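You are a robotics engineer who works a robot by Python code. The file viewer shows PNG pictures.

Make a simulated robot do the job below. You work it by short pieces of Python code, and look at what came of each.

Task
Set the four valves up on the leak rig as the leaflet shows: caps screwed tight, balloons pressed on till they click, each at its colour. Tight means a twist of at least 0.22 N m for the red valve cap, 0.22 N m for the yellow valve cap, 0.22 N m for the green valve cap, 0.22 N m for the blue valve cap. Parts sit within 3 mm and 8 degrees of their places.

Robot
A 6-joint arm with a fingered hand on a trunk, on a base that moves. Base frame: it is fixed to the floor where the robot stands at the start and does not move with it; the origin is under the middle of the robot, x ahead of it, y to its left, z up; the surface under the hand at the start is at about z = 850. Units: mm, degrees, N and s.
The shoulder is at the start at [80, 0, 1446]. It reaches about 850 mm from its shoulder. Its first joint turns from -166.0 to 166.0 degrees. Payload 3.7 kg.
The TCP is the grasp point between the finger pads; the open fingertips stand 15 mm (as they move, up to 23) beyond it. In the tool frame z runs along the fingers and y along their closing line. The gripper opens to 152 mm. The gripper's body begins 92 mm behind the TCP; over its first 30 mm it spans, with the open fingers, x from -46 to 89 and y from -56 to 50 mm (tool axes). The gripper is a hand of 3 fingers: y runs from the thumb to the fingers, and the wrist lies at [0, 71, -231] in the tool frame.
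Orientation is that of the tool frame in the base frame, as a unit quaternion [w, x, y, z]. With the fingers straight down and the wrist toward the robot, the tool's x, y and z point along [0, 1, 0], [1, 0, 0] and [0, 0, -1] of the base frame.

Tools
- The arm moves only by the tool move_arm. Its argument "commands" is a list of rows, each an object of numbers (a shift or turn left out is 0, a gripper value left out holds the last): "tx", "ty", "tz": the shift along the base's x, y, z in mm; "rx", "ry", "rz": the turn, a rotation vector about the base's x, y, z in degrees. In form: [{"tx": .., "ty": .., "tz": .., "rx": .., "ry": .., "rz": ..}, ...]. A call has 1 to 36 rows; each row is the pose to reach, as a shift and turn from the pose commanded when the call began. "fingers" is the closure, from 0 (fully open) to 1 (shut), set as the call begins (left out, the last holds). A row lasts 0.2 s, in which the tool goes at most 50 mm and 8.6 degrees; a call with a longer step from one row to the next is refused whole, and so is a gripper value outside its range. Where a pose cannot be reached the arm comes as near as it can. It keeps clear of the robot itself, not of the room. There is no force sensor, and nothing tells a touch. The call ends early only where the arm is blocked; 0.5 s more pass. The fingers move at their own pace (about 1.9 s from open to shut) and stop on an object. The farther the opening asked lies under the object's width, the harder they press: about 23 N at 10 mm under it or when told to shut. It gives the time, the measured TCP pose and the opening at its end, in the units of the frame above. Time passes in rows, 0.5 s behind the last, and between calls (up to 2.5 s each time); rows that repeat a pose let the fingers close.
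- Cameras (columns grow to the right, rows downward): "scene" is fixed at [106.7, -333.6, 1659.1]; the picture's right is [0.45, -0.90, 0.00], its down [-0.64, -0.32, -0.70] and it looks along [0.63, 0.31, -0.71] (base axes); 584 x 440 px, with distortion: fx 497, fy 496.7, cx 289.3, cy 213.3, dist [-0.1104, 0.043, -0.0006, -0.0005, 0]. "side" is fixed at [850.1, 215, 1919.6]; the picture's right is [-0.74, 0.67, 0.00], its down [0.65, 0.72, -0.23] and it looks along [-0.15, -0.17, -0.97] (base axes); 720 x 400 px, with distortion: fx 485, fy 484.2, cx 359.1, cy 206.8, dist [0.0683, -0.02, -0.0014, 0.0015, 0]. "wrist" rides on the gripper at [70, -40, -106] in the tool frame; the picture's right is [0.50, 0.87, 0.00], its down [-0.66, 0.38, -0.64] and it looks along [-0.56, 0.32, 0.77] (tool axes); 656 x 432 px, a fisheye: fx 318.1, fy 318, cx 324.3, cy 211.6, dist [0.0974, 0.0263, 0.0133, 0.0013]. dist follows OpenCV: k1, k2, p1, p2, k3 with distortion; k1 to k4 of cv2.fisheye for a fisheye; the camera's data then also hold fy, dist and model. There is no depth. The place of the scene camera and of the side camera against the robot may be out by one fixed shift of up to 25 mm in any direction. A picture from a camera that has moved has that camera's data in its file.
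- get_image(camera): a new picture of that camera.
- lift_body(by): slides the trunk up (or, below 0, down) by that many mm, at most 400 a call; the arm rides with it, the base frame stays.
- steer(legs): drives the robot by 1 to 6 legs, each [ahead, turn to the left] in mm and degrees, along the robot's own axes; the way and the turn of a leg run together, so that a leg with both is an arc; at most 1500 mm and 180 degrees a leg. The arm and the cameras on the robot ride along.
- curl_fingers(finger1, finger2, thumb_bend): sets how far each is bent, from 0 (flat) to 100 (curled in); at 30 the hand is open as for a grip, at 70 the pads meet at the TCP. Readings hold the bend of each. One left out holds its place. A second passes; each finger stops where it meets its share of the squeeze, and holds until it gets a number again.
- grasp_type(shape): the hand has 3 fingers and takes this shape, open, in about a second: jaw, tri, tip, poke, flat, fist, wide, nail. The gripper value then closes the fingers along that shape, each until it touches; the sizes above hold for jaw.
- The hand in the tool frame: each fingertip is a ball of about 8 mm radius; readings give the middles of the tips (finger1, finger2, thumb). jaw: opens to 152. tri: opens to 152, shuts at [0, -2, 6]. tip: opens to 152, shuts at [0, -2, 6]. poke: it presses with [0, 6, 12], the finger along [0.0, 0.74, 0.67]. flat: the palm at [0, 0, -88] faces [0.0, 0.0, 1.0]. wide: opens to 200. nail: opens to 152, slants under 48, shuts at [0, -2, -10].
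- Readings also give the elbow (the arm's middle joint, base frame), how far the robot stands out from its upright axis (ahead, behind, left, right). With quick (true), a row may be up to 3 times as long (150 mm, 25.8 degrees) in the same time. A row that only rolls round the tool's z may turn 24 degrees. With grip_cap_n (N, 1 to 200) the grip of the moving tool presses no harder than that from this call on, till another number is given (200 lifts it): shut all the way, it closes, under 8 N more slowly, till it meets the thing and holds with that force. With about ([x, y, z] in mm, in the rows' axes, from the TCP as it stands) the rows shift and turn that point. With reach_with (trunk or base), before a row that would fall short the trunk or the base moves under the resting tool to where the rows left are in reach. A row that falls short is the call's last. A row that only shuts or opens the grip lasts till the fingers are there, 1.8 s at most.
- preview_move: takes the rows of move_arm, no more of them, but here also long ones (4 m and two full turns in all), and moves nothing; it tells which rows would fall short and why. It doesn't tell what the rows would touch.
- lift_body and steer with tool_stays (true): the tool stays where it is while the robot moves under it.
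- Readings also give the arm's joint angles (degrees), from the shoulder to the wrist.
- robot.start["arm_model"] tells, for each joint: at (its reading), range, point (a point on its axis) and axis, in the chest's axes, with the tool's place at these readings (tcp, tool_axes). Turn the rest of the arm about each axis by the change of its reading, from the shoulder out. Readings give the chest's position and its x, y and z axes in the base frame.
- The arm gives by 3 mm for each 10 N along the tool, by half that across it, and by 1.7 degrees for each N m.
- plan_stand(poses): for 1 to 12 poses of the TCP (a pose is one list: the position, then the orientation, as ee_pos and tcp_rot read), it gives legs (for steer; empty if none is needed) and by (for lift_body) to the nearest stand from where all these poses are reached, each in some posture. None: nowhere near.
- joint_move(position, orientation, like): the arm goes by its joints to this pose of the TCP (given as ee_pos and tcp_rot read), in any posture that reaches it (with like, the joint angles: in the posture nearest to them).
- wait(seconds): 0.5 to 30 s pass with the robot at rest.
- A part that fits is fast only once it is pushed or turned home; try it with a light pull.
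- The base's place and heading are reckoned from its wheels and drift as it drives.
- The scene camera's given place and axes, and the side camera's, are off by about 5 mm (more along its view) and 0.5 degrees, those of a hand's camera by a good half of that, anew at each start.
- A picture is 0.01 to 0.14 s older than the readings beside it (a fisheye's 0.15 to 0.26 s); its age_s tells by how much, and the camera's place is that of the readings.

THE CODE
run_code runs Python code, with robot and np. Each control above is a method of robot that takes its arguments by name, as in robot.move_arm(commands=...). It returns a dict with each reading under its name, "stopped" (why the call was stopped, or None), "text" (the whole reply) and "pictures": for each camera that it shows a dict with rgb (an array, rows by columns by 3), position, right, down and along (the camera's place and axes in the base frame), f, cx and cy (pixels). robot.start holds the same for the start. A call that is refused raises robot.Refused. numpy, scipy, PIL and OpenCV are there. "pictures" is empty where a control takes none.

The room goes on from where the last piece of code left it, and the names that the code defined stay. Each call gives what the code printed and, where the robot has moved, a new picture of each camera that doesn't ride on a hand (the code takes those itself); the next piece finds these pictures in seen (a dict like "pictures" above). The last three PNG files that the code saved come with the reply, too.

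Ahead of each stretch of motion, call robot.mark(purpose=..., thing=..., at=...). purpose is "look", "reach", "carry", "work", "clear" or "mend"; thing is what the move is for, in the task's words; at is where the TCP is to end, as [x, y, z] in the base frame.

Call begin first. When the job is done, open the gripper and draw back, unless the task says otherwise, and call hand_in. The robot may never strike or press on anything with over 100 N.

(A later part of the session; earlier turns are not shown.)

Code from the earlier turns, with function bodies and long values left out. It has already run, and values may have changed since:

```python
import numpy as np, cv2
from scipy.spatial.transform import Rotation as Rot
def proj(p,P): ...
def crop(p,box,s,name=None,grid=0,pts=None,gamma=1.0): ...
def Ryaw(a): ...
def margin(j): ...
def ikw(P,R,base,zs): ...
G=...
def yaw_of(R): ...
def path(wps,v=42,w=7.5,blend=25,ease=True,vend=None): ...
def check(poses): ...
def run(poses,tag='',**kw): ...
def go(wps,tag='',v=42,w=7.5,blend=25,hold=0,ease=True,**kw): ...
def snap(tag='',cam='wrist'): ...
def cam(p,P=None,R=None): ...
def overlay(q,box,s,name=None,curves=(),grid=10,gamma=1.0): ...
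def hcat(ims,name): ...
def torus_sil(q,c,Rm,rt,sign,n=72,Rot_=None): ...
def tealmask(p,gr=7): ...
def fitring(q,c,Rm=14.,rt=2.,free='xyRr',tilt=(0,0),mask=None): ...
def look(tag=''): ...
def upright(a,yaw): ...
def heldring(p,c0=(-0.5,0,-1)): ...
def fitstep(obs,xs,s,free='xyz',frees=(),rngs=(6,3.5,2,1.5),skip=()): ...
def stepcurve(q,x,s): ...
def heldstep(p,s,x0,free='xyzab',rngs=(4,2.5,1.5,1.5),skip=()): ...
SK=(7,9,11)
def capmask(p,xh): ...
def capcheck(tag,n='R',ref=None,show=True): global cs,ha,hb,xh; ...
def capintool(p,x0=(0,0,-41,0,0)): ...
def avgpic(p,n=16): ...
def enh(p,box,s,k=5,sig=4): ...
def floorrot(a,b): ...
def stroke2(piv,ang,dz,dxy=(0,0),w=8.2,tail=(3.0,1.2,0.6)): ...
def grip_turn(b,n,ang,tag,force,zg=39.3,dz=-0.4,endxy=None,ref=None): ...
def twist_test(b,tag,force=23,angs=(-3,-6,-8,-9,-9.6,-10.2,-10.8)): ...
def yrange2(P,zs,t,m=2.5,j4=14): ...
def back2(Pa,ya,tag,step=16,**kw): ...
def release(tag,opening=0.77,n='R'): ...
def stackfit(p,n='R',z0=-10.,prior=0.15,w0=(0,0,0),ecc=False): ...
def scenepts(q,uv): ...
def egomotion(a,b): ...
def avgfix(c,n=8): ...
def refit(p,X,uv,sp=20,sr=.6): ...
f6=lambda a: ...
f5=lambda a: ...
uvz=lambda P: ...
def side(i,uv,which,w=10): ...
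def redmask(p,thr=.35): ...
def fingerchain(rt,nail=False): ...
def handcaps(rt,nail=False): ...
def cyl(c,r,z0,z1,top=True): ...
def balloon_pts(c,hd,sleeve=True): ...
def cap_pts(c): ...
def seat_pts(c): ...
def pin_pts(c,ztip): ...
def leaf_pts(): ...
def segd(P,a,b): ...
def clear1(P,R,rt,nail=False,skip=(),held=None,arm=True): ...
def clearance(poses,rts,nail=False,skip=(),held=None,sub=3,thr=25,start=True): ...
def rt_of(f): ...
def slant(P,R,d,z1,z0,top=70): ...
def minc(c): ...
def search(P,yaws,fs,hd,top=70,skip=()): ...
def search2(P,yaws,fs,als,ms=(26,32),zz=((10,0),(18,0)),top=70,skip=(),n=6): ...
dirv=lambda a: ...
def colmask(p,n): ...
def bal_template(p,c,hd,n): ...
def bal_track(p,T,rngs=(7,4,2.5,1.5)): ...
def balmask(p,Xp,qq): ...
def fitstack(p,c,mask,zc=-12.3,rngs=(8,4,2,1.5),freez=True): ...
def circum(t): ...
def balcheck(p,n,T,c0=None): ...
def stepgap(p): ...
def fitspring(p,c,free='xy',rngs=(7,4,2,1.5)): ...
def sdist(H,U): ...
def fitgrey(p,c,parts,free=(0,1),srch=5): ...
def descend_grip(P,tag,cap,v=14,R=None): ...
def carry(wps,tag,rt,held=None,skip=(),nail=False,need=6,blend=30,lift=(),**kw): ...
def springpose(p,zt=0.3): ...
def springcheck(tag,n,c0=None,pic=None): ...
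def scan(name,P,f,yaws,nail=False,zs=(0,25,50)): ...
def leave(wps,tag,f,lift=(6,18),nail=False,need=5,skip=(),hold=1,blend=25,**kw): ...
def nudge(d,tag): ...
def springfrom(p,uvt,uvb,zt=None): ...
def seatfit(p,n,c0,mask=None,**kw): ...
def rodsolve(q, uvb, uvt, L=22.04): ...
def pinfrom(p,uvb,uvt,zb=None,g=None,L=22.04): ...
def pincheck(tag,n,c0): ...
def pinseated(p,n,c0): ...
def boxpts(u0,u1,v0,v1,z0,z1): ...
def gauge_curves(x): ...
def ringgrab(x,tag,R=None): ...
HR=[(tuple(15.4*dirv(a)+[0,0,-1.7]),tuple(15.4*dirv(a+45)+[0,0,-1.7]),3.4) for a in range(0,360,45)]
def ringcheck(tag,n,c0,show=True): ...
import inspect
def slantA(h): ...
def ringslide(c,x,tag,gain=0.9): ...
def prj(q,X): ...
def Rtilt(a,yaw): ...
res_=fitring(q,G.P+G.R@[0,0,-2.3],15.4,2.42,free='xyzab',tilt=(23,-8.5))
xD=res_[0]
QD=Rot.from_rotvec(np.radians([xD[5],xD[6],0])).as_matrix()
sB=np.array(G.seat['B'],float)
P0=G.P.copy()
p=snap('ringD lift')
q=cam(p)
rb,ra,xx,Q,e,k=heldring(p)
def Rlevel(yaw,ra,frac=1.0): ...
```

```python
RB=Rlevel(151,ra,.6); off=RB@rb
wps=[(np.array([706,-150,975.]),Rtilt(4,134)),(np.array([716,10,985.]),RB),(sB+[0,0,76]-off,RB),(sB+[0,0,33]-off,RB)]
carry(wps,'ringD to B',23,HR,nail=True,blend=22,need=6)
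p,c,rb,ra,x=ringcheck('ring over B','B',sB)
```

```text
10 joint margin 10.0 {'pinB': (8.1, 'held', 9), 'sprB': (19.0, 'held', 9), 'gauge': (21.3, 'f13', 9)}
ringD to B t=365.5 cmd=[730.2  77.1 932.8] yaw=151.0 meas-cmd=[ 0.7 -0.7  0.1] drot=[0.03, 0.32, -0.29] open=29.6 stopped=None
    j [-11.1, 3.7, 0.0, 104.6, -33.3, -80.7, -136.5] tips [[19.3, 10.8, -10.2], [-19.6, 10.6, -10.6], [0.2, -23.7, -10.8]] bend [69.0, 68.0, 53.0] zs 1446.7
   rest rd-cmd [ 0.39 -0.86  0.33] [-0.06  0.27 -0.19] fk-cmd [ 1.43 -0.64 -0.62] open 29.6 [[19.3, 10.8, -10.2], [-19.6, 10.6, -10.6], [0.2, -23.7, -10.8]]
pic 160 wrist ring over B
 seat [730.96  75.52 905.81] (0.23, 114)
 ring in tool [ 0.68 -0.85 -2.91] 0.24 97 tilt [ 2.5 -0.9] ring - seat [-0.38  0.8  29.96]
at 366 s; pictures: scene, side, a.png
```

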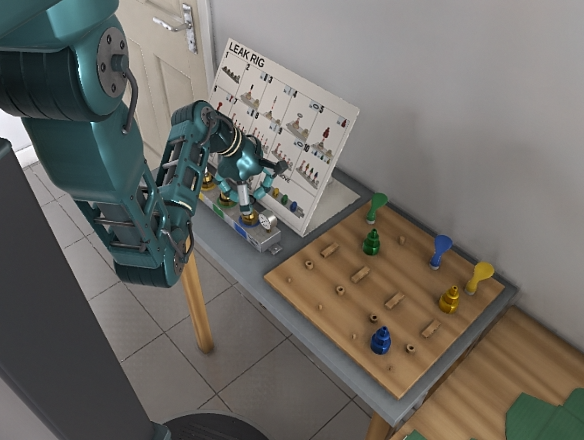

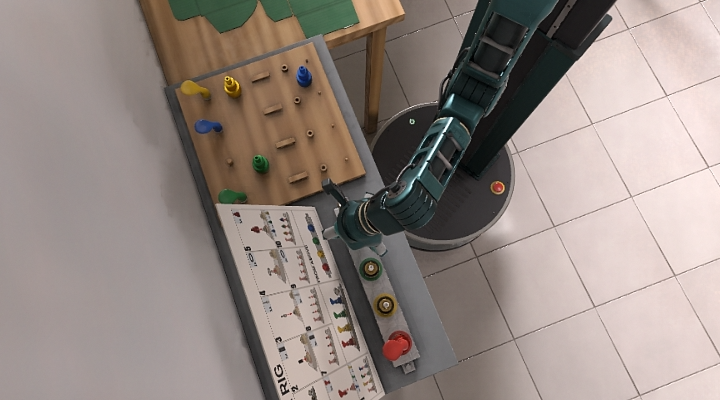

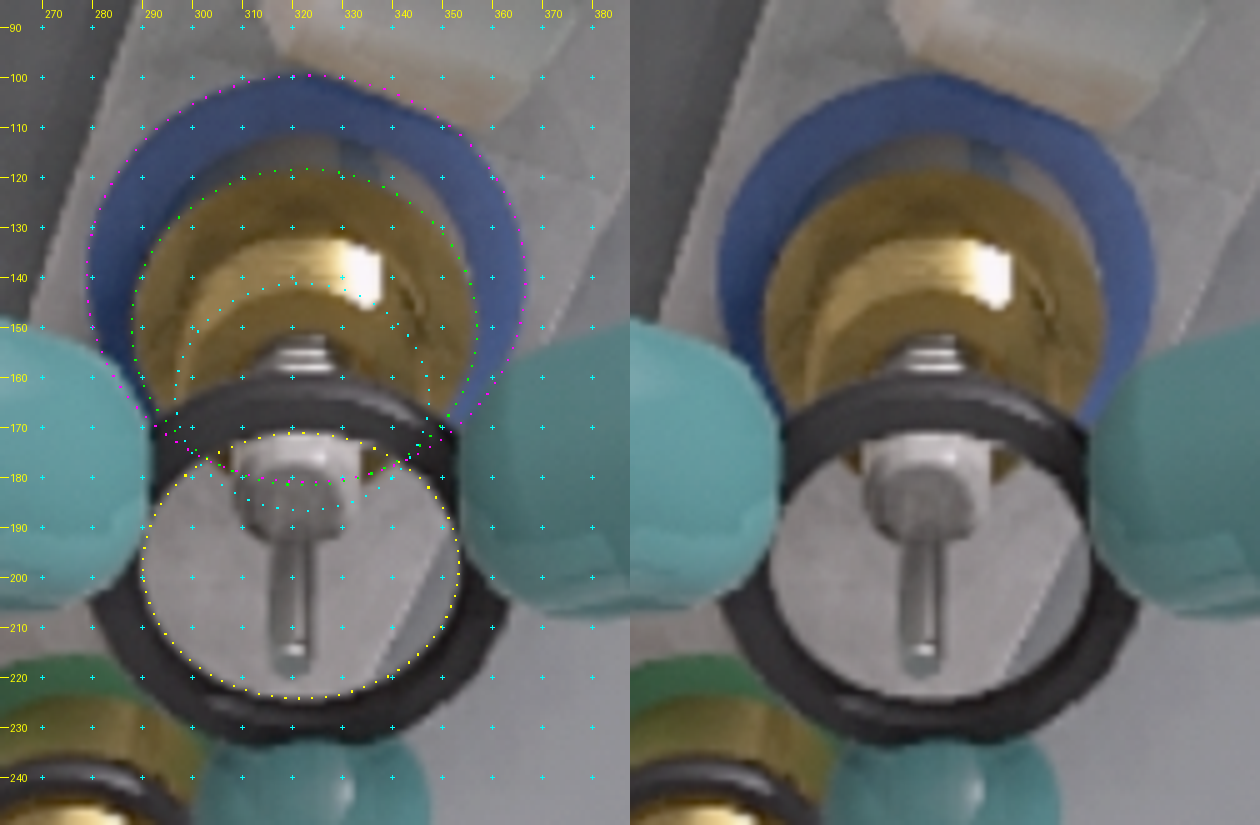

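```python
d=c+[0,0,4.5]-x[:3]; d[:2]*=0.6
go([(G.P+d,G.R)],'ring above B',v=14)
p,c,rb,ra,x=ringcheck('ring above B','B',c)
```

```text
ring above B t=367.1 cmd=[730.4  76.6 907.3] yaw=151.0 meas-cmd=[ 0.4 -0.3  2.2] drot=[-0.12, 0.38, -0.03] open=29.6 stopped=None
    j [-11.0, 3.2, 0.0, 100.4, -33.8, -76.6, -133.9] tips [[19.3, 10.8, -10.2], [-19.6, 10.6, -10.6], [0.2, -23.7, -10.8]] bend [69.0, 68.0, 53.0] zs 1446.7
   rest rd-cmd [ 0.37 -0.18  2.29] [ 0.03  0.33 -0.13] fk-cmd [1.51 0.04 1.99] open 29.6 [[19.3, 10.8, -10.2], [-19.6, 10.6, -10.6], [0.2, -23.7, -10.8]]
pic 161 wrist ring above B
 seat [730.86  75.04 904.11] (0.23, 73)
 ring in tool [ 0.61 -0.86 -2.83] 0.31 93 tilt [ 2.7 -0.6] ring - seat [-0.01  0.85  6.11]
at 368 s; pictures: scene, side, a.png
```

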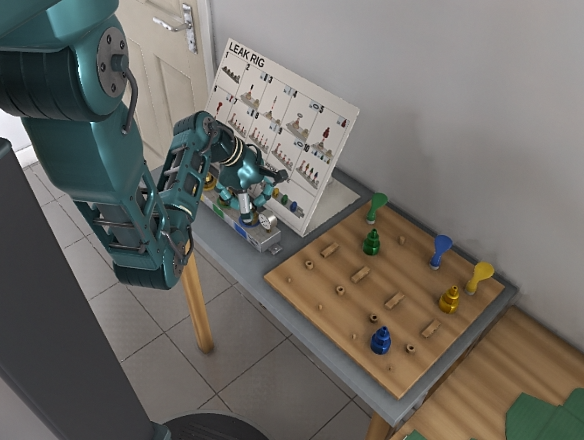

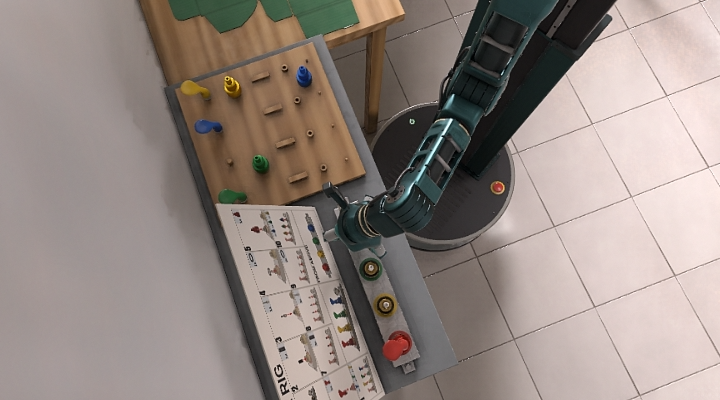

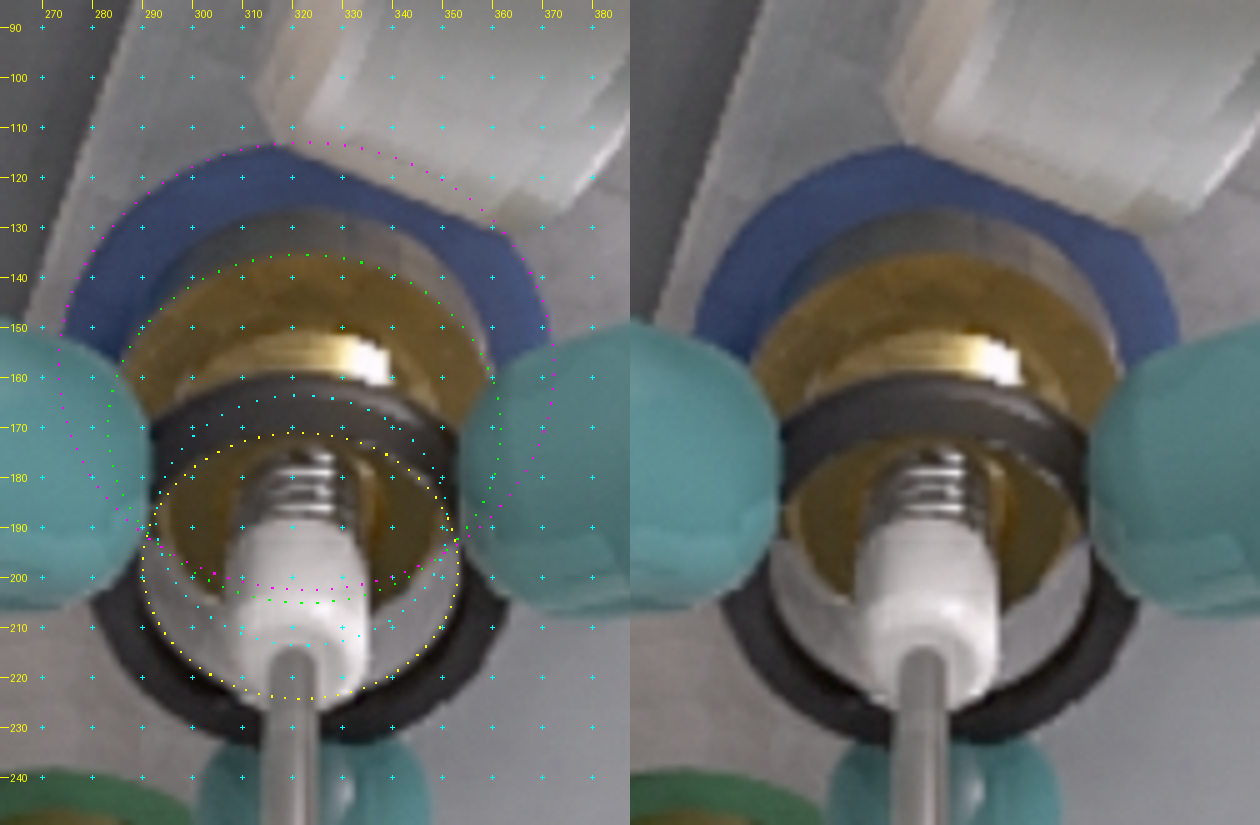

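```python
p=ringslide(c+[0,0,1.5],x,'ring onB')
```

```text
ring onB t=369.1 cmd=[730.4  75.8 889.5] yaw=151.0 meas-cmd=[ 0.8 -0.4  1.8] drot=[0.03, 0.33, -0.03] open=29.6 stopped=None
    j [-10.7, 3.0, 0.0, 96.8, -34.3, -73.3, -131.9] tips [[19.3, 10.8, -10.2], [-18.5, 10.9, -10.5], [0.2, -23.7, -10.8]] bend [69.0, 69.0, 53.0] zs 1446.7
   rest rd-cmd [ 0.66 -0.62  1.8 ] [ 0.03  0.33 -0.13] fk-cmd [ 2.02 -0.51  2.08] open 29.6 [[19.3, 10.8, -10.2], [-18.5, 10.9, -10.5], [0.2, -23.7, -10.8]]
pic 162 wrist ring onB
at 370 s; pictures: scene, side, a.png
```

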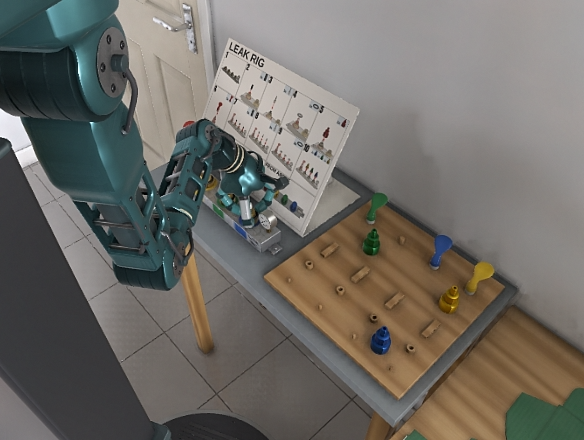

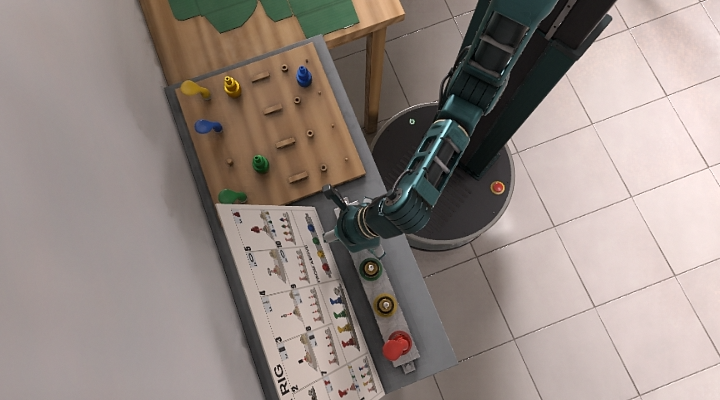

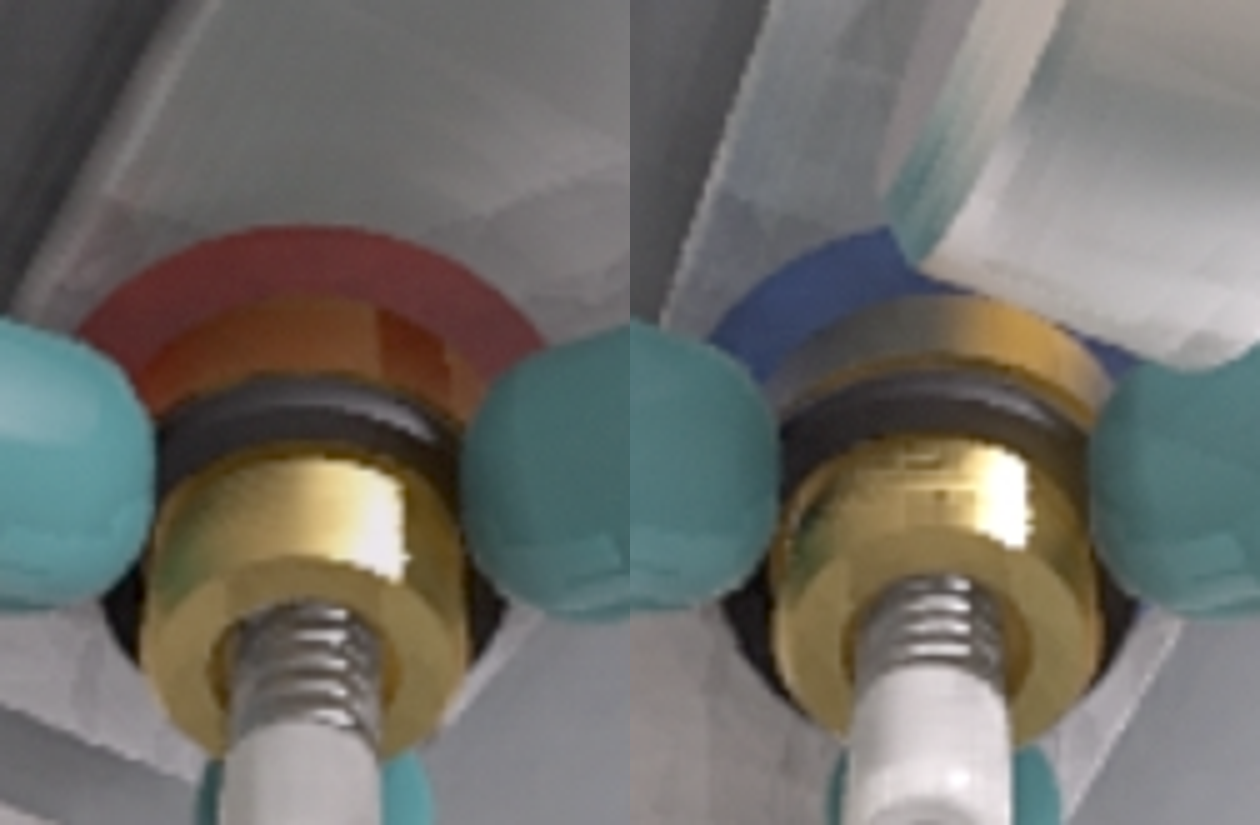

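```python
robot.mark(purpose='clear',thing='O-ring on the blue seat',at=G.P.tolist())
run([(G.P.copy(),G.R)],'rel ringB',fingers=0.72)
p=look('rel ringB')
hcat([crop(p,(242,85,408,270),5,gamma=.7)],'a.png')
```

```text
rel ringB t=371.1 cmd=[730.4  75.8 889.5] yaw=151.0 meas-cmd=[ 0.7 -0.5  1.8] drot=[0.03, 0.33, -0.13] open=41.8 stopped=None
    j [-10.7, 3.0, 0.0, 96.8, -34.3, -73.3, -131.9] tips [[24.6, 14.3, -10.7], [-25.2, 15.0, -10.4], [0.0, -30.0, -10.3]] bend [64.0, 64.0, 50.0] zs 1446.7
   rest rd-cmd [ 0.66 -0.52  1.8 ] [ 0.03  0.33 -0.13] fk-cmd [ 2.02 -0.51  2.08] open 42.1 [[25.9, 14.8, -10.1], [-25.2, 15.0, -10.4], [0.4, -29.8, -8.9]]
pic 163 wrist rel ringB
at 372 s; pictures: scene, side, a.png
```

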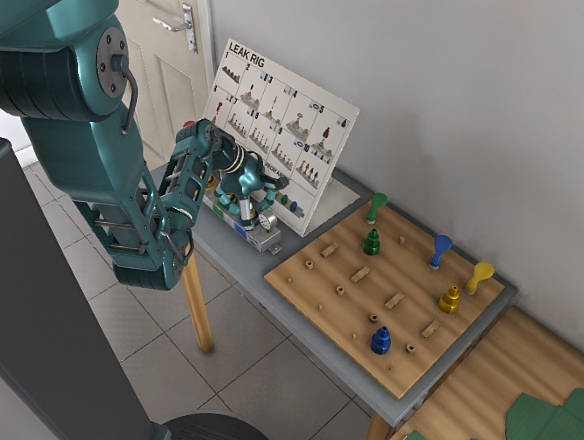

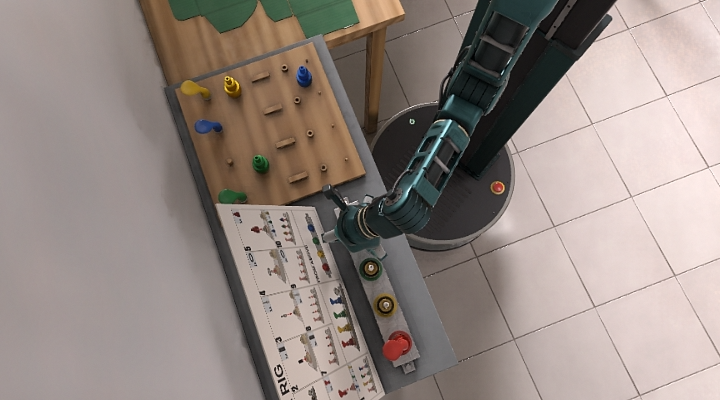

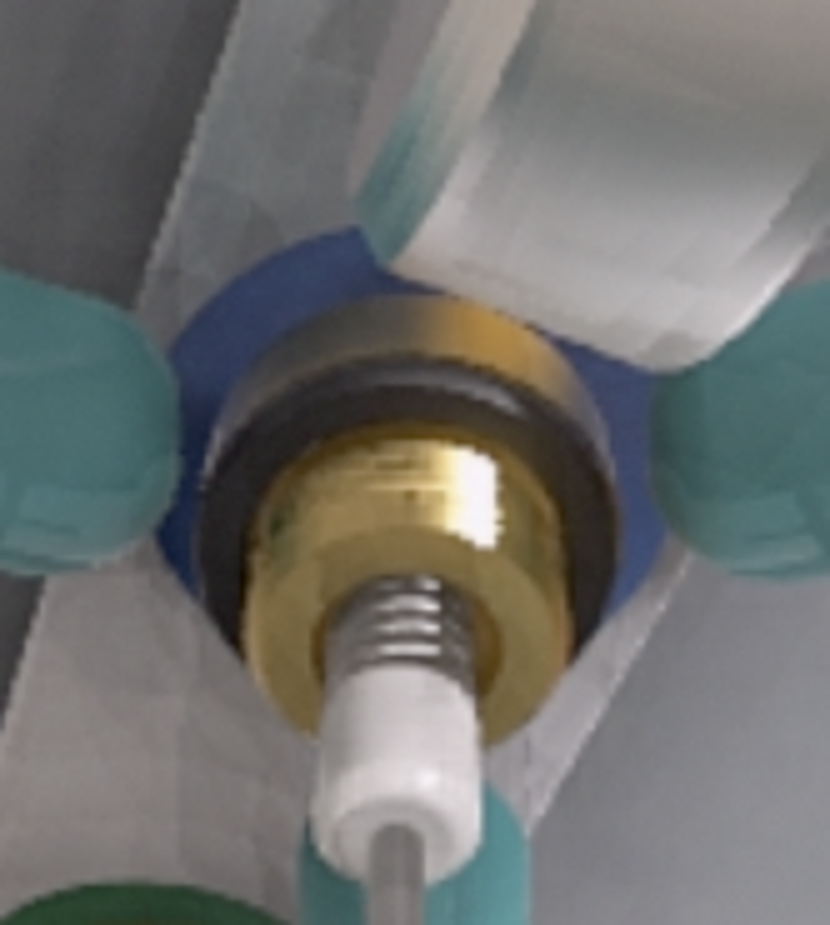

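```python
obs0=dict(G.obs)
for n in 'YGB': G.obs['pc'+n]=cap_pts(np.r_[G.seat[n][:2],897.])
for n in 'YGB':
    s=np.array(G.seat[n],float)
    for y in range(60,206,10):
        P=np.r_[s[:2],930.]
        ms=[]
        for zs in (1446,1478,1500):
            try: ms.append(round(float(min(margin(ikw(P+[0,0,z],Ryaw(y),G.base,zs)) for z in (0,8)))))
            except Exception as e: ms.append(None)
        c=clearance([(P+[0,0,z],Ryaw(y)) for z in (0,8)],rt_of(.77),False,skip=('pc'+n,'seat'+n,'pin'+n,'spr'+n),start=False,thr=16)
        print(n,y,ms,{k:v[:2] for k,v in c.items()})
G.obs=obs0
print([(l[0],np.round(l[1],1).tolist(),round(yaw_of(l[2])%360),l[3].get('opening')) for l in G.log if ('turn' in l[0] or 'cap' in l[0].lower()) and 'rest' not in l[0]])
```

```text
Y 60 [-4, -99, -99] {'pcG': (12.8, 'th1')}
Y 70 [-2, 7, -99] {'pcG': (11.0, 'th1')}
Y 80 [0, 8, -99] {'pcG': (13.6, 'th1')}
Y 90 [3, 10, 16] {'balR': (9.1, 'f21')}
Y 100 [7, 13, 18] {'balR': (1.7, 'f21')}
Y 110 [11, 17, 22] {'balR': (-3.1, 'f21')}
Y 120 [16, 22, 26] {'balR': (-3.1, 'f21')}
Y 130 [21, 27, 31] {'balR': (1.4, 'f21'), 'capR': (14.2, 'f22')}
Y 140 [26, 32, 36] {'balR': (9.0, 'f21')}
Y 150 [32, 37, 41] {'balR': (15.4, 'f21')}
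Y 160 [36, 42, 46] {}
Y 170 [33, 36, 39] {}
Y 180 [22, 24, 26] {'pcG': (12.8, 'f11')}
Y 190 [10, 12, 13] {'pcG': (11.0, 'f11')}
Y 200 [-2, -1, -1] {'pcG': (13.6, 'f11')}
G 60 [-13, -7, -2] {'pcB': (11.4, 'th1')}
G 70 [-10, -4, 1] {'pcB': (9.4, 'th1')}
G 80 [-5, 0, 4] {'pcB': (12.0, 'th1')}
G 90 [-1, 5, 9] {}
G 100 [4, 9, 13] {}
G 110 [9, 15, 18] {}
G 120 [15, 20, 24] {'pcY': (12.8, 'f21')}
G 130 [20, 26, 29] {'pcY': (11.0, 'f21')}
G 140 [26, 31, 35] {'pcY': (13.6, 'f21')}
G 150 [31, 37, 41] {}
G 160 [34, 37, 40] {}
G 170 [24, 26, 28] {}
G 180 [12, 14, 15] {'pcB': (11.4, 'f11')}
G 190 [1, 1, 2] {'pcB': (9.4, 'f11')}
G 200 [-5, -4, -4] {'pcB': (12.0, 'f11')}
B 60 [-14, -9, -5] {'gauge': (0.2, 'th3')}
B 70 [-10, -4, 0] {'gauge': (-0.4, 'th3')}
B 80 [-5, 0, 4] {'gauge': (0.0, 'th3')}
B 90 [0, 5, 9] {'gauge': (1.2, 'th3')}
B 100 [6, 11, 15] {'gauge': (3.0, 'th3')}
B 110 [12, 17, 20] {'gauge': (5.7, 'th3')}
B 120 [17, 23, 26] {'gauge': (9.3, 'th3'), 'pcG': (11.4, 'f21')}
B 130 [23, 28, 32] {'pcG': (9.4, 'f21'), 'gauge': (13.3, 'th3')}
B 140 [28, 34, 38] {'pcG': (12.0, 'f21'), 'gauge': (15.7, 'f13')}
B 150 [33, 37, 40] {'gauge': (11.3, 'f13')}
B 160 [24, 26, 28] {'gauge': (7.1, 'f13')}
B 170 [13, 14, 16] {'gauge': (3.2, 'f13')}
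B 180 [1, 2, 2] {'gauge': (0.2, 'f13')}
B 190 [-5, -4, -4] {'gauge': (-0.4, 'f13')}
B 200 [7, 9, 10] {'gauge': (0.0, 'f13')}
[('overCapR', [616.0, -199.0, 962.0], 76, 41.7), ('atCapR', [615.6, -200.6, 897.3], 76, 47.8), ('gripCapR', [615.6, -200.6, 897.3], 76, 20.8), ('liftCapR', [615.6, -200.6, 965.0], 76, 20.7), ('cap hoverR', [817.3, 299.3, 1003.3], 193, 20.7), ('cap aboveR', [816.8, 300.4, 957.6], 193, 20.7), ('cap low', [816.0, 299.6, 944.5], 193, 20.7), ('cap on', [816.8, 299.8, 937.0], 193, 20.4), ('turn1', [814.6, 298.7, 936.2], 118, 20.1), ('turn2', [815.2, 300.4, 934.3], 116, 17.2), ('turn3 back', [815.0, 299.4, 934.5], 196, 35.4), ('turn3', [815.2, 300.4, 933.8], 116, 18.5), ('turn4 back', [815.0, 299.6, 934.3], 196, 33.7), ('turn4 grip', [815.7, 299.7, 935.7], 196, 18.7), ('turn4', [815.8, 301.4, 935.2], 116, 18.6), ('turn5 back', [815.5, 299.7, 935.2], 196, 33.9), ('turn5 grip', [815.7, 299.5, 935.2], 196, 18.0), ('turn5', [815.3, 301.4, 934.7], 116, 17.7), ('turn6 back', [815.5, 299.7, 935.2], 196, 36.1), ('turn6 grip', [816.0, 299.9, 935.2], 196, 18.7), ('turn6', [815.4, 300.9, 934.8], 116, 18.3), ('turn7 back', [815.9, 299.8, 934.8], 196, 34.0), ('turn7 grip', [816.2, 299.2, 934.8], 196, 16.8), ('turn7', [815.4, 301.3, 934.4], 116, 16.9), ('turn8 back', [815.9, 299.8, 934.6], 196, 35.1), ('turn8', [816.4, 300.3, 934.2], 112, 18.6), ('turn9 back', [815.9, 299.8, 934.4], 196, 34.9), ('turn9 grip', [814.9, 300.4, 933.3], 196, 19.0), ('turn9', [814.0, 302.0, 932.9], 116, 19.8), ('turn9 release', [814.0, 302.0, 932.9], 116, 35.3), ('turn10 back', [815.0, 300.3, 933.2], 196, 35.3), ('turn10 grip', [814.9, 300.0, 933.8], 196, 17.8), ('turn10', [815.8, 301.1, 933.6], 116, 17.8), ('turn10 release', [815.8, 301.1, 933.6], 116, 37.0), ('balR to cap', [814.9, 300.3,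 986.0], 128, 17.2)]
at 372 s; pictures: none, as the robot has not moved
```

```python
print(np.round(G.cap,1),np.round(G.bs,1),SK)
s=np.array(G.seat['Y'],float)
for z,rt in ((910,25),(910,30),(916,25),(916,30),(920,30),(931,19),(931,23)):
    out=[]
    for y in range(90,200,7):
        c=clearance([(np.r_[s[:2],z],Ryaw(y))],rt,False,skip=('seatY','pinY','sprY'),start=False,thr=30); k=list(c)[0] if c else None
        out.append((y,k,c[k][0],c[k][1]) if k else (y,))
    print(z,rt,out)
print([round(float(margin(ikw(np.r_[s[:2],912],Ryaw(y),G.base,1446))),1) for y in range(80,204,4)])
```

```text
[17.  23.  12.2 42.2  5.8 60.9  2.8 60.9] [ 9.3  9.2  9.4 19. ] (7, 9, 11)
910 25 [(90, 'balR', 14.3, 'f21'), (97, 'balR', 10.4, 'f21'), (104, 'balR', 7.4, 'f21'), (111, 'balR', 5.6, 'f21'), (118, 'balR', 5.3, 'f21'), (125, 'balR', 3.0, 'f21'), (132, 'balR', 2.5, 'f21'), (139, 'balR', 4.6, 'f21'), (146, 'balR', 8.9, 'f21'), (153, 'balR', 14.4, 'f21'), (160, 'balR', 20.8, 'f21'), (167, 'pinG', 22.0, 'f11'), (174, 'pinG', 16.7, 'f11'), (181, 'pinG', 12.8, 'f11'), (188, 'pinG', 11.1, 'f11'), (195, 'pinG', 12.1, 'f11')]
910 30 [(90, 'balR', 13.2, 'f21'), (97, 'balR', 9.0, 'f21'), (104, 'balR', 5.7, 'f21'), (111, 'balR', 3.7, 'f21'), (118, 'balR', 3.2, 'f21'), (125, 'balR', -0.2, 'f21'), (132, 'balR', -0.9, 'f21'), (139, 'balR', 1.8, 'f21'), (146, 'balR', 6.7, 'f21'), (153, 'balR', 13.0, 'f21'), (160, 'balR', 19.9, 'f21'), (167, 'pinG', 20.5, 'f11'), (174, 'pinG', 14.6, 'f11'), (181, 'pinG', 10.2, 'f11'), (188, 'pinG', 8.1, 'f11'), (195, 'pinG', 9.3, 'f11')]
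916 25 [(90, 'balR', 13.2, 'f21'), (97, 'balR', 9.0, 'f21'), (104, 'balR', 5.7, 'f21'), (111, 'balR', 3.8, 'f21'), (118, 'balR', 3.4, 'f21'), (125, 'balR', 3.3, 'f21'), (132, 'balR', 3.0, 'f21'), (139, 'balR', 5.0, 'f21'), (146, 'balR', 9.3, 'f21'), (153, 'balR', 14.8, 'f21'), (160, 'balR', 21.0, 'f21'), (167, 'pinG', 23.1, 'f11'), (174, 'pinG', 18.0, 'f11'), (181, 'pinG', 14.3, 'f11'), (188, 'pinG', 12.7, 'f11'), (195, 'pinG', 13.6, 'f11')]
916 30 [(90, 'balR', 11.9, 'f21'), (97, 'balR', 7.3, 'f21'), (104, 'balR', 3.7, 'f21'), (111, 'balR', 1.6, 'f21'), (118, 'balR', 1.0, 'f21'), (125, 'balR', 0.3, 'f21'), (132, 'balR', -0.2, 'f21'), (139, 'balR', 2.4, 'f21'), (146, 'balR', 7.2, 'f21'), (153, 'balR', 13.4, 'f21'), (160, 'balR', 20.3, 'f21'), (167, 'pinG', 21.9, 'f11'), (174, 'pinG', 16.2, 'f11'), (181, 'pinG', 12.1, 'f11'), (188, 'pinG', 10.2, 'f11'), (195, 'pinG', 11.3, 'f11')]
920 30 [(90, 'balR', 11.1, 'f21'), (97, 'balR', 6.2, 'f21'), (104, 'balR', 2.4, 'f21'), (111, 'balR', 0.1, 'f21'), (118, 'balR', -0.4, 'f21'), (125, 'balR', 1.2, 'f21'), (132, 'balR', 0.7, 'f21'), (139, 'balR', 3.4, 'f21'), (146, 'balR', 7.9, 'f21'), (153, 'balR', 13.9, 'f21'), (160, 'balR', 20.8, 'f21'), (167, 'pinG', 23.3, 'f11'), (174, 'pinG', 18.0, 'f11'), (181, 'pinG', 14.1, 'f11'), (188, 'pinG', 12.4, 'f11'), (195, 'pinG', 13.4, 'f11')]
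931 19 [(90, 'balR', 12.7, 'f21'), (97, 'balR', 8.4, 'f21'), (104, 'balR', 5.1, 'f21'), (111, 'balR', 3.2, 'f21'), (118, 'balR', 3.0, 'f21'), (125, 'balR', 4.7, 'f21'), (132, 'balR', 7.7, 'f21'), (139, 'balR', 11.9, 'f21'), (146, 'balR', 15.7, 'f21'), (153, 'balR', 20.0, 'f21'), (160, 'balR', 25.3, 'f21'), (167,), (174, 'pinG', 27.4, 'f11'), (181, 'pinG', 24.8, 'f11'), (188, 'pinG', 23.8, 'f11'), (195, 'balR', 24.0, 'th1')]
931 23 [(90, 'balR', 11.2, 'f21'), (97, 'balR', 6.4, 'f21'), (104, 'balR', 2.6, 'f21'), (111, 'balR', 0.5, 'f21'), (118, 'balR', 0.2, 'f21'), (125, 'balR', 1.9, 'f21'), (132, 'balR', 5.6, 'f21'), (139, 'balR', 10.2, 'f21'), (146, 'balR', 13.9, 'f21'), (153, 'balR', 18.7, 'f21'), (160, 'balR', 24.4, 'f21'), (167, 'pinG', 29.6, 'f12'), (174, 'pinG', 25.8, 'f12'), (181, 'pinG', 23.1, 'f12'), (188, 'pinG', 22.0, 'f12'), (195, 'pinG', 22.6, 'f12')]
[6.4, 7.2, 8.2, 9.3, 10.6, 12.0, 13.6, 15.2, 16.9, 18.7, 20.6, 22.6, 24.6, 26.6, 28.7, 30.8, 32.9, 35.0, 37.1, 39.1, 41.1, 42.0, 37.7, 33.3, 28.7, 24.0, 19.2, 14.2, 9.1, 3.9, -1.4]
at 372 s; pictures: none, as the robot has not moved
```

```python
G.capT={'G':np.array([784.7,-185.6,857.5]),'B':np.array([575.3,-280.3,857.5]),'Y':np.array([716,-369.8,857.5])}
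scan('capY',np.r_[G.capT['Y'][:2],897.3],.73,range(60,126,10))
scan('capG',np.r_[G.capT['G'][:2],897.3],.73,range(80,170,10))
scan('capB',np.r_[G.capT['B'][:2],897.3],.73,range(70,120,10))
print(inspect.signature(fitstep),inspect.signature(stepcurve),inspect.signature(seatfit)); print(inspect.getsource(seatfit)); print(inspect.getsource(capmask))
```

```text
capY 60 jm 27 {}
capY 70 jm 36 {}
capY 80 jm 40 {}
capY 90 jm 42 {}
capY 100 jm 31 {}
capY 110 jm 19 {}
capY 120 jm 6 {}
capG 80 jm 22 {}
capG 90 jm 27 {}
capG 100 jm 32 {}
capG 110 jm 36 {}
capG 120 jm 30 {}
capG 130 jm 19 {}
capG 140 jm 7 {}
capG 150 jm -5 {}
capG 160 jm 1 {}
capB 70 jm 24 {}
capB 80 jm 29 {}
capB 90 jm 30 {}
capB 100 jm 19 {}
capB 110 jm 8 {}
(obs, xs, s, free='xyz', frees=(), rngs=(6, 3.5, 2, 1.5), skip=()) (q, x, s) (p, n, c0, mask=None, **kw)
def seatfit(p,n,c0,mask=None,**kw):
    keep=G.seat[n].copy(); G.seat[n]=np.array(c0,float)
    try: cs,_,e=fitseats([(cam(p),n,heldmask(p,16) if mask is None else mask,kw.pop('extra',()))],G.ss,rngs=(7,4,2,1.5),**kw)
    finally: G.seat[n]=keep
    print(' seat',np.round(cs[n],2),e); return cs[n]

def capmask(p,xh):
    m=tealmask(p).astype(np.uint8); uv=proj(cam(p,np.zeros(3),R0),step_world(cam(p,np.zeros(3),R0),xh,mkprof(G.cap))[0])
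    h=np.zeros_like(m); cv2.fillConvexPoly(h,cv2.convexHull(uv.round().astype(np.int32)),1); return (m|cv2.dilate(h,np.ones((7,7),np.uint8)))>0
at 372 s; pictures: none, as the robot has not moved
```

```python
cY=G.capT['Y']; P0=G.P.copy()
robot.mark(purpose='reach',thing='yellow valve cap',at=[cY[0],cY[1],897.3])
wps=[(P0+[0,0,84],G.R),(np.array([715,-60,985.]),Ryaw(134)),(np.r_[cY[:2],972.],Ryaw(103))]
ps=path(wps,blend=22); c_=clearance(ps,rt_of(.72),True,('seatB',),thr=22); print(len(ps),check(ps).min(),c_)
print(clearance([ps[-1]],84,False,(),thr=40,start=False))
assert minc(c_)>6 and check(ps).min()>4
run(ps,'to capY')
r=robot.grasp_type(shape='tri'); G.last=r; print(r['opening'],r['fingertips'])
p=snap('over capY'); q=cam(p)
X,_,e=fitstep([(q,tealmask(p))],[np.r_[cY,0,0]],G.cap,free='xy',skip=SK); print(X,e)
uv=proj(q,np.array([cY+[0,0,30]]))[0]; box=(int(uv[0]-70),int(max(0,uv[1]-80)),int(uv[0]+70),int(max(0,uv[1]-80))+160)
hcat([overlay(q,box,5,None,[stepcurve(q,X[0],G.cap)],gamma=.7)],'a.png')
```

```text
14 20.0 {'gauge': (9.8, 'f13', 0), 'seatG': (11.2, 'f22', 0), 'pinG': (12.7, 'f21', 0), 'sprG': (13.1, 'f22', 0), 'pinB': (14.3, 'th3', 0), 'sprB': (14.8, 'th3', 0)}
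{}
to capY t=374.8 cmd=[ 716.  -369.8  972. ] yaw=103.0 meas-cmd=[ 2.1 -2.2  0.5] drot=[0.2, 0.25, 0.1] open=42.1 stopped=None
    j [52.5, 31.9, 0.0, 71.9, -21.3, -70.0, -146.7] tips [[25.9, 14.8, -10.1], [-26.3, 15.1, -9.7], [0.4, -29.8, -8.9]] bend [64.0, 64.0, 50.0] zs 1446.7
144.2 [[70.4, 41.1, 6.7], [-71.2, 40.0, 6.8], [0.0, -82.8, 6.9]]
pic 164 wrist over capY
[[ 712.75 -367.36  857.5     0.      0.  ]] (0.24, 210)
at 376 s; pictures: scene, side, a.png
```

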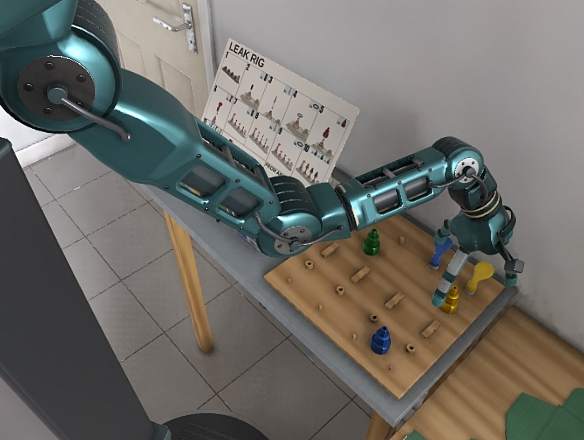

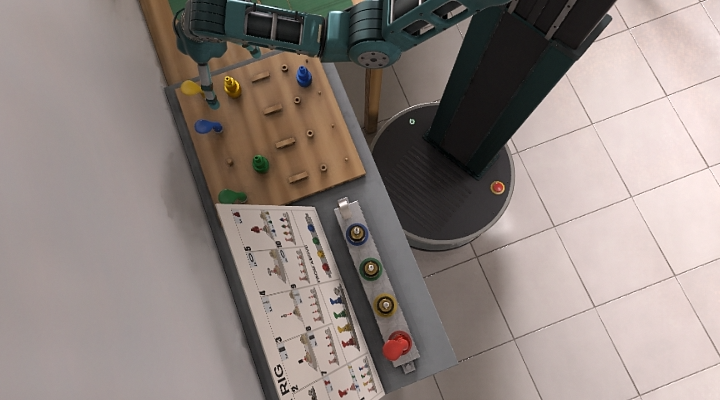

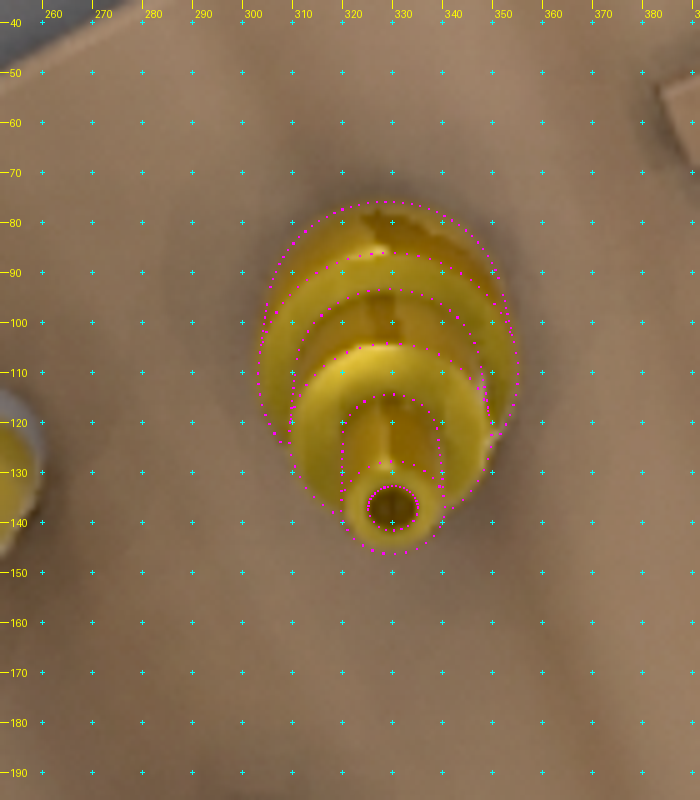

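```python
Pg=np.r_[X[0][:2]+[0.4,-0.3],897.3]; P0=G.P.copy()
fr=[.04,.12,.24,.4,.58,.76,.91,1.]
rows=[(np.r_[P0[:2]+(Pg[:2]-P0[:2])*min(1,a*2.5),P0[2]+(Pg[2]-P0[2])*a],G.R) for a in fr]
run(rows,'at capY',fingers=0.73)
p=look('at capY'); xx,b,a,q,e=capintool(p); print('cap in tool',b,e)
hcat([overlay(q,(250,70,400,270),4,None,[stepcurve(q,xx,G.cap)],gamma=.7)],'a.png')
```

```text
at capY t=377.8 cmd=[ 713.1 -367.7  897.3] yaw=103.0 meas-cmd=[ 1.7 -2.1 -2.5] drot=[0.09, 0.24, 0.21] open=49.1 stopped=None
    j [52.6, 31.7, 0.0, 55.5, -24.7, -54.5, -139.6] tips [[24.0, 13.9, 5.6], [-23.4, 14.0, 5.9], [-0.4, -34.7, 6.1]] bend [60.0, 60.0, 55.0] zs 1447.0
   rest rd-cmd [ 1.35 -2.04 -2.2 ] [0.09 0.24 0.21] fk-cmd [ 2.84 -1.05 -0.97] open 42.4 [[24.0, 13.9, 5.6], [-23.4, 14.0, 5.9], [0.5, -30.1, 6.4]]
pic 165 wrist at capY
cap in tool [-0.44 -0.85 36.16] (0.25, 201)
at 378 s; pictures: scene, side, a.png
```

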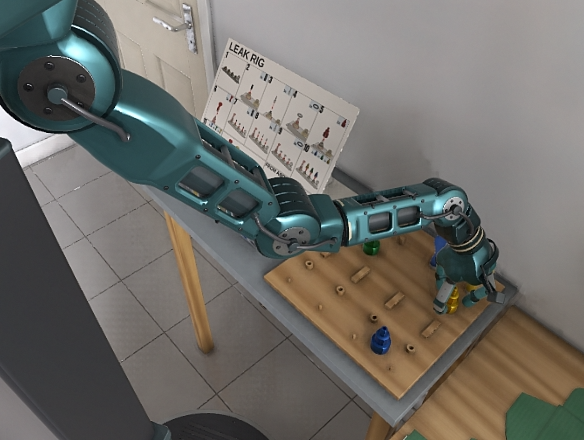

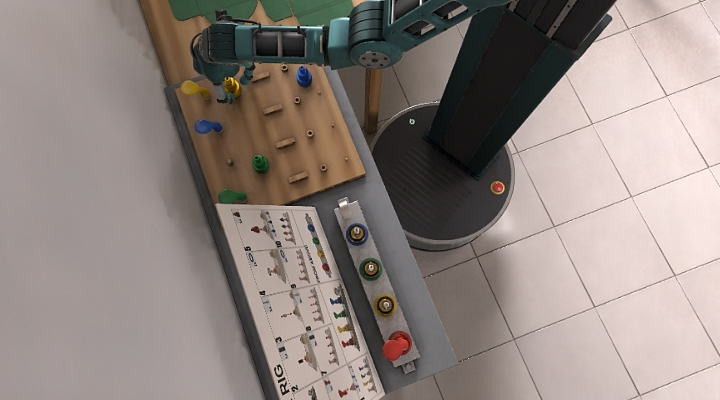

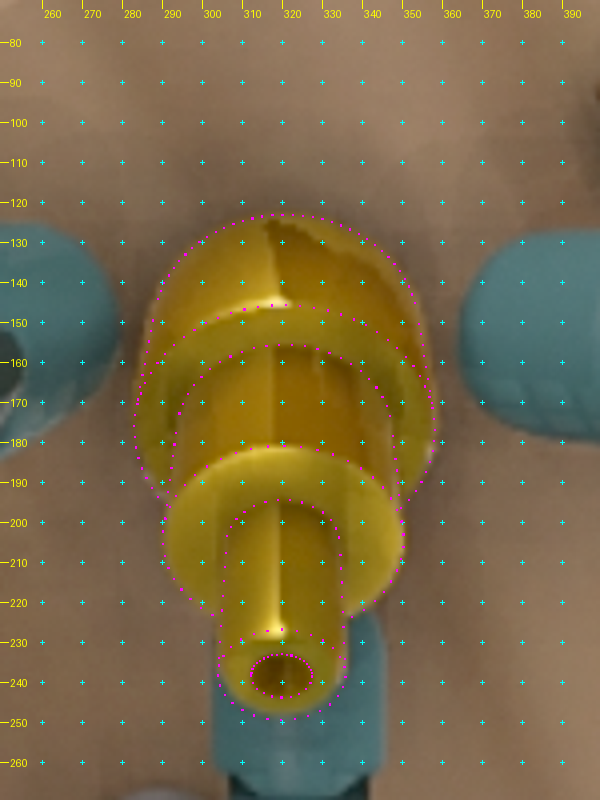

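```python
d=G.R@(b-np.array([0,0,39.7]))
run([(G.P+d,G.R)],'capY set')
run([(G.P.copy(),G.R)],'capY grip',fingers=1.0,grip_cap_n=12)
p=look('capY grip')
xh,hb,ha,qh,e=heldstep(p,G.cap,np.r_[capintool(p)[0][:3],0,0],free='xyzab',skip=SK,rngs=(3,2,1.5,1.5)); print(xh,hb,np.degrees(ha[:2]),e)
hcat([overlay(qh,(250,70,400,270),4,None,[stepcurve(qh,xh,G.cap)],gamma=.7)],'a.png')
```

```text
capY set t=378.8 cmd=[ 713.8 -368.4  900.8] yaw=103.0 meas-cmd=[ 0.9 -1.2 -0.6] drot=[0.11, 0.01, 0.1] open=41.1 stopped=None
    j [52.6, 31.6, 0.0, 56.5, -24.4, -55.3, -140.0] tips [[25.2, 14.0, 6.2], [-25.2, 14.0, 6.6], [0.3, -29.3, 5.6]] bend [59.0, 59.0, 59.0] zs 1447.0
capY grip t=380.4 cmd=[ 713.8 -368.4  900.8] yaw=103.0 meas-cmd=[ 0.6 -0.7 -1. ] drot=[0.21, 0.14, 0.1] open=19.9 stopped=None
    j [52.6, 31.6, 0.0, 56.5, -24.4, -55.3, -140.0] tips [[16.1, 9.2, 6.2], [-15.4, 9.9, 5.9], [0.0, -15.5, 6.5]] bend [65.0, 64.0, 65.0] zs 1447.0
   rest rd-cmd [ 0.54 -0.81 -1.04] [0.21 0.14 0.1 ] fk-cmd [ 2.71 -1.02 -0.56] open 19.9 [[16.1, 9.2, 6.2], [-15.4, 9.9, 5.9], [-0.2, -16.2, 5.2]]
pic 166 wrist capY grip
[  0.36   1.17 -39.82   0.92   2.6 ] [ 1.17  0.36 39.82] [ 0.92 -2.6 ] (0.23, 142)
at 381 s; pictures: scene, side, a.png
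```

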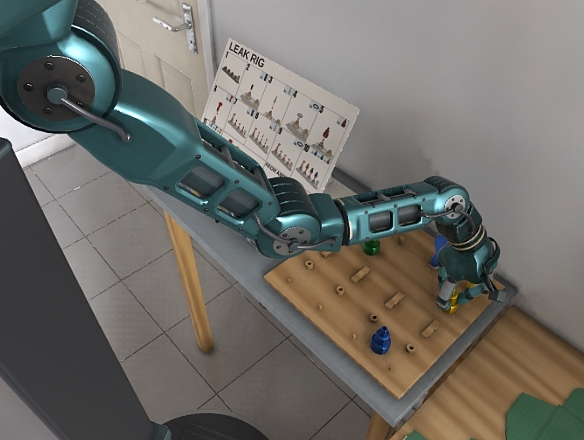

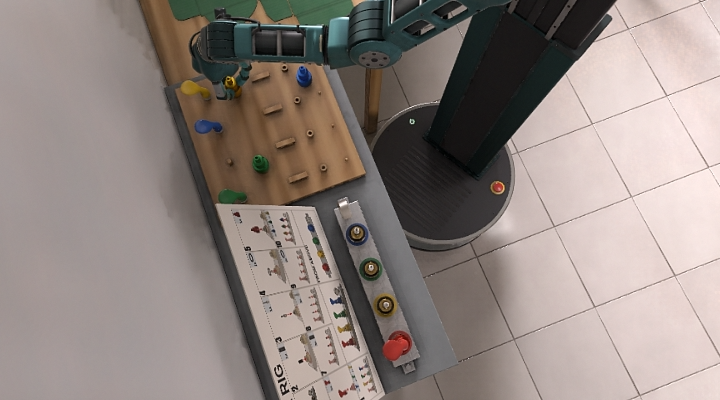

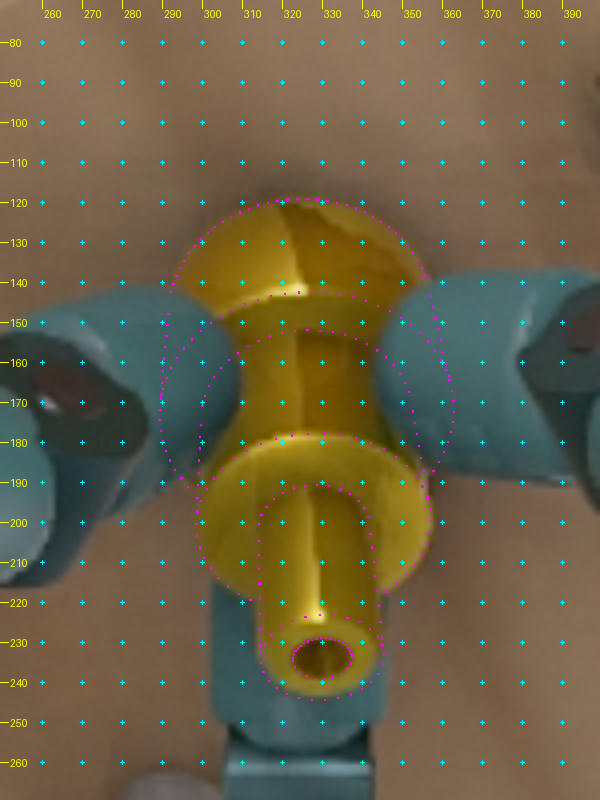

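```python
G.obs.pop('capY',None); sY=np.array(G.seat['Y'],float)
HC=[((0,0,-12),(0,0,17),13.)]+[((17*np.cos(t),17*np.sin(t),39),(17*np.cos(t+np.pi/4),17*np.sin(t+np.pi/4),39),2.) for t in np.arange(8)*np.pi/4]+[((0,0,38),(0,0,39),2.)]
RY=upright(ha,191); Ph=sY+[0,0,58]-RY@hb
robot.mark(purpose='carry',thing='yellow valve cap onto the yellow seat',at=(sY+[0,0,33]).tolist())
P0=G.P.copy()
wps=[(P0+[0,5,85],G.R),(np.array([712,-150,1012.]),Ryaw(133)),(np.array([735,90,1022.]),Ryaw(167)),(Ph+[0,0,12],RY),(Ph,RY)]
carry(wps,'capY to Y',19,HC,blend=25,lift=(6,18),need=6)
p,off=capcheck('capY hover','Y')
```

```text
20 joint margin 6.0 {'pinY': (12.5, 'held', 19)}
capY to Y t=385.4 cmd=[ 789.4  226.3 1001.3] yaw=-169.0 meas-cmd=[ 1.3 -4.3 -1. ] drot=[-0.44, 0.12, -0.28] open=18.8 stopped=None
    j [-18.3, 21.7, 0.0, 96.5, -8.7, -81.9, -166.2] tips [[14.6, 8.7, 6.6], [-15.0, 8.3, 5.6], [-0.1, -16.0, 5.3]] bend [65.0, 66.0, 65.0] zs 1447.0
   rest rd-cmd [ 1.47 -4.43 -1.08] [-0.27 -0.03 -0.28] fk-cmd [ 1.7  -4.67  0.46] open 18.8 [[14.6, 8.7, 6.6], [-15.0, 8.3, 5.6], [-0.1, -16.0, 5.3]]
pic 167 wrist capY hover
 held [  0.71   0.57 -40.34  -0.42   1.62] (0.24, 132)
 seat [788.71 226.04 899.73] (0.6, 39) cap-seat [-1.79 -0.12 61.28] cap tilt [-1.21  1.12]
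at 386 s; pictures: scene, side, a.png
```

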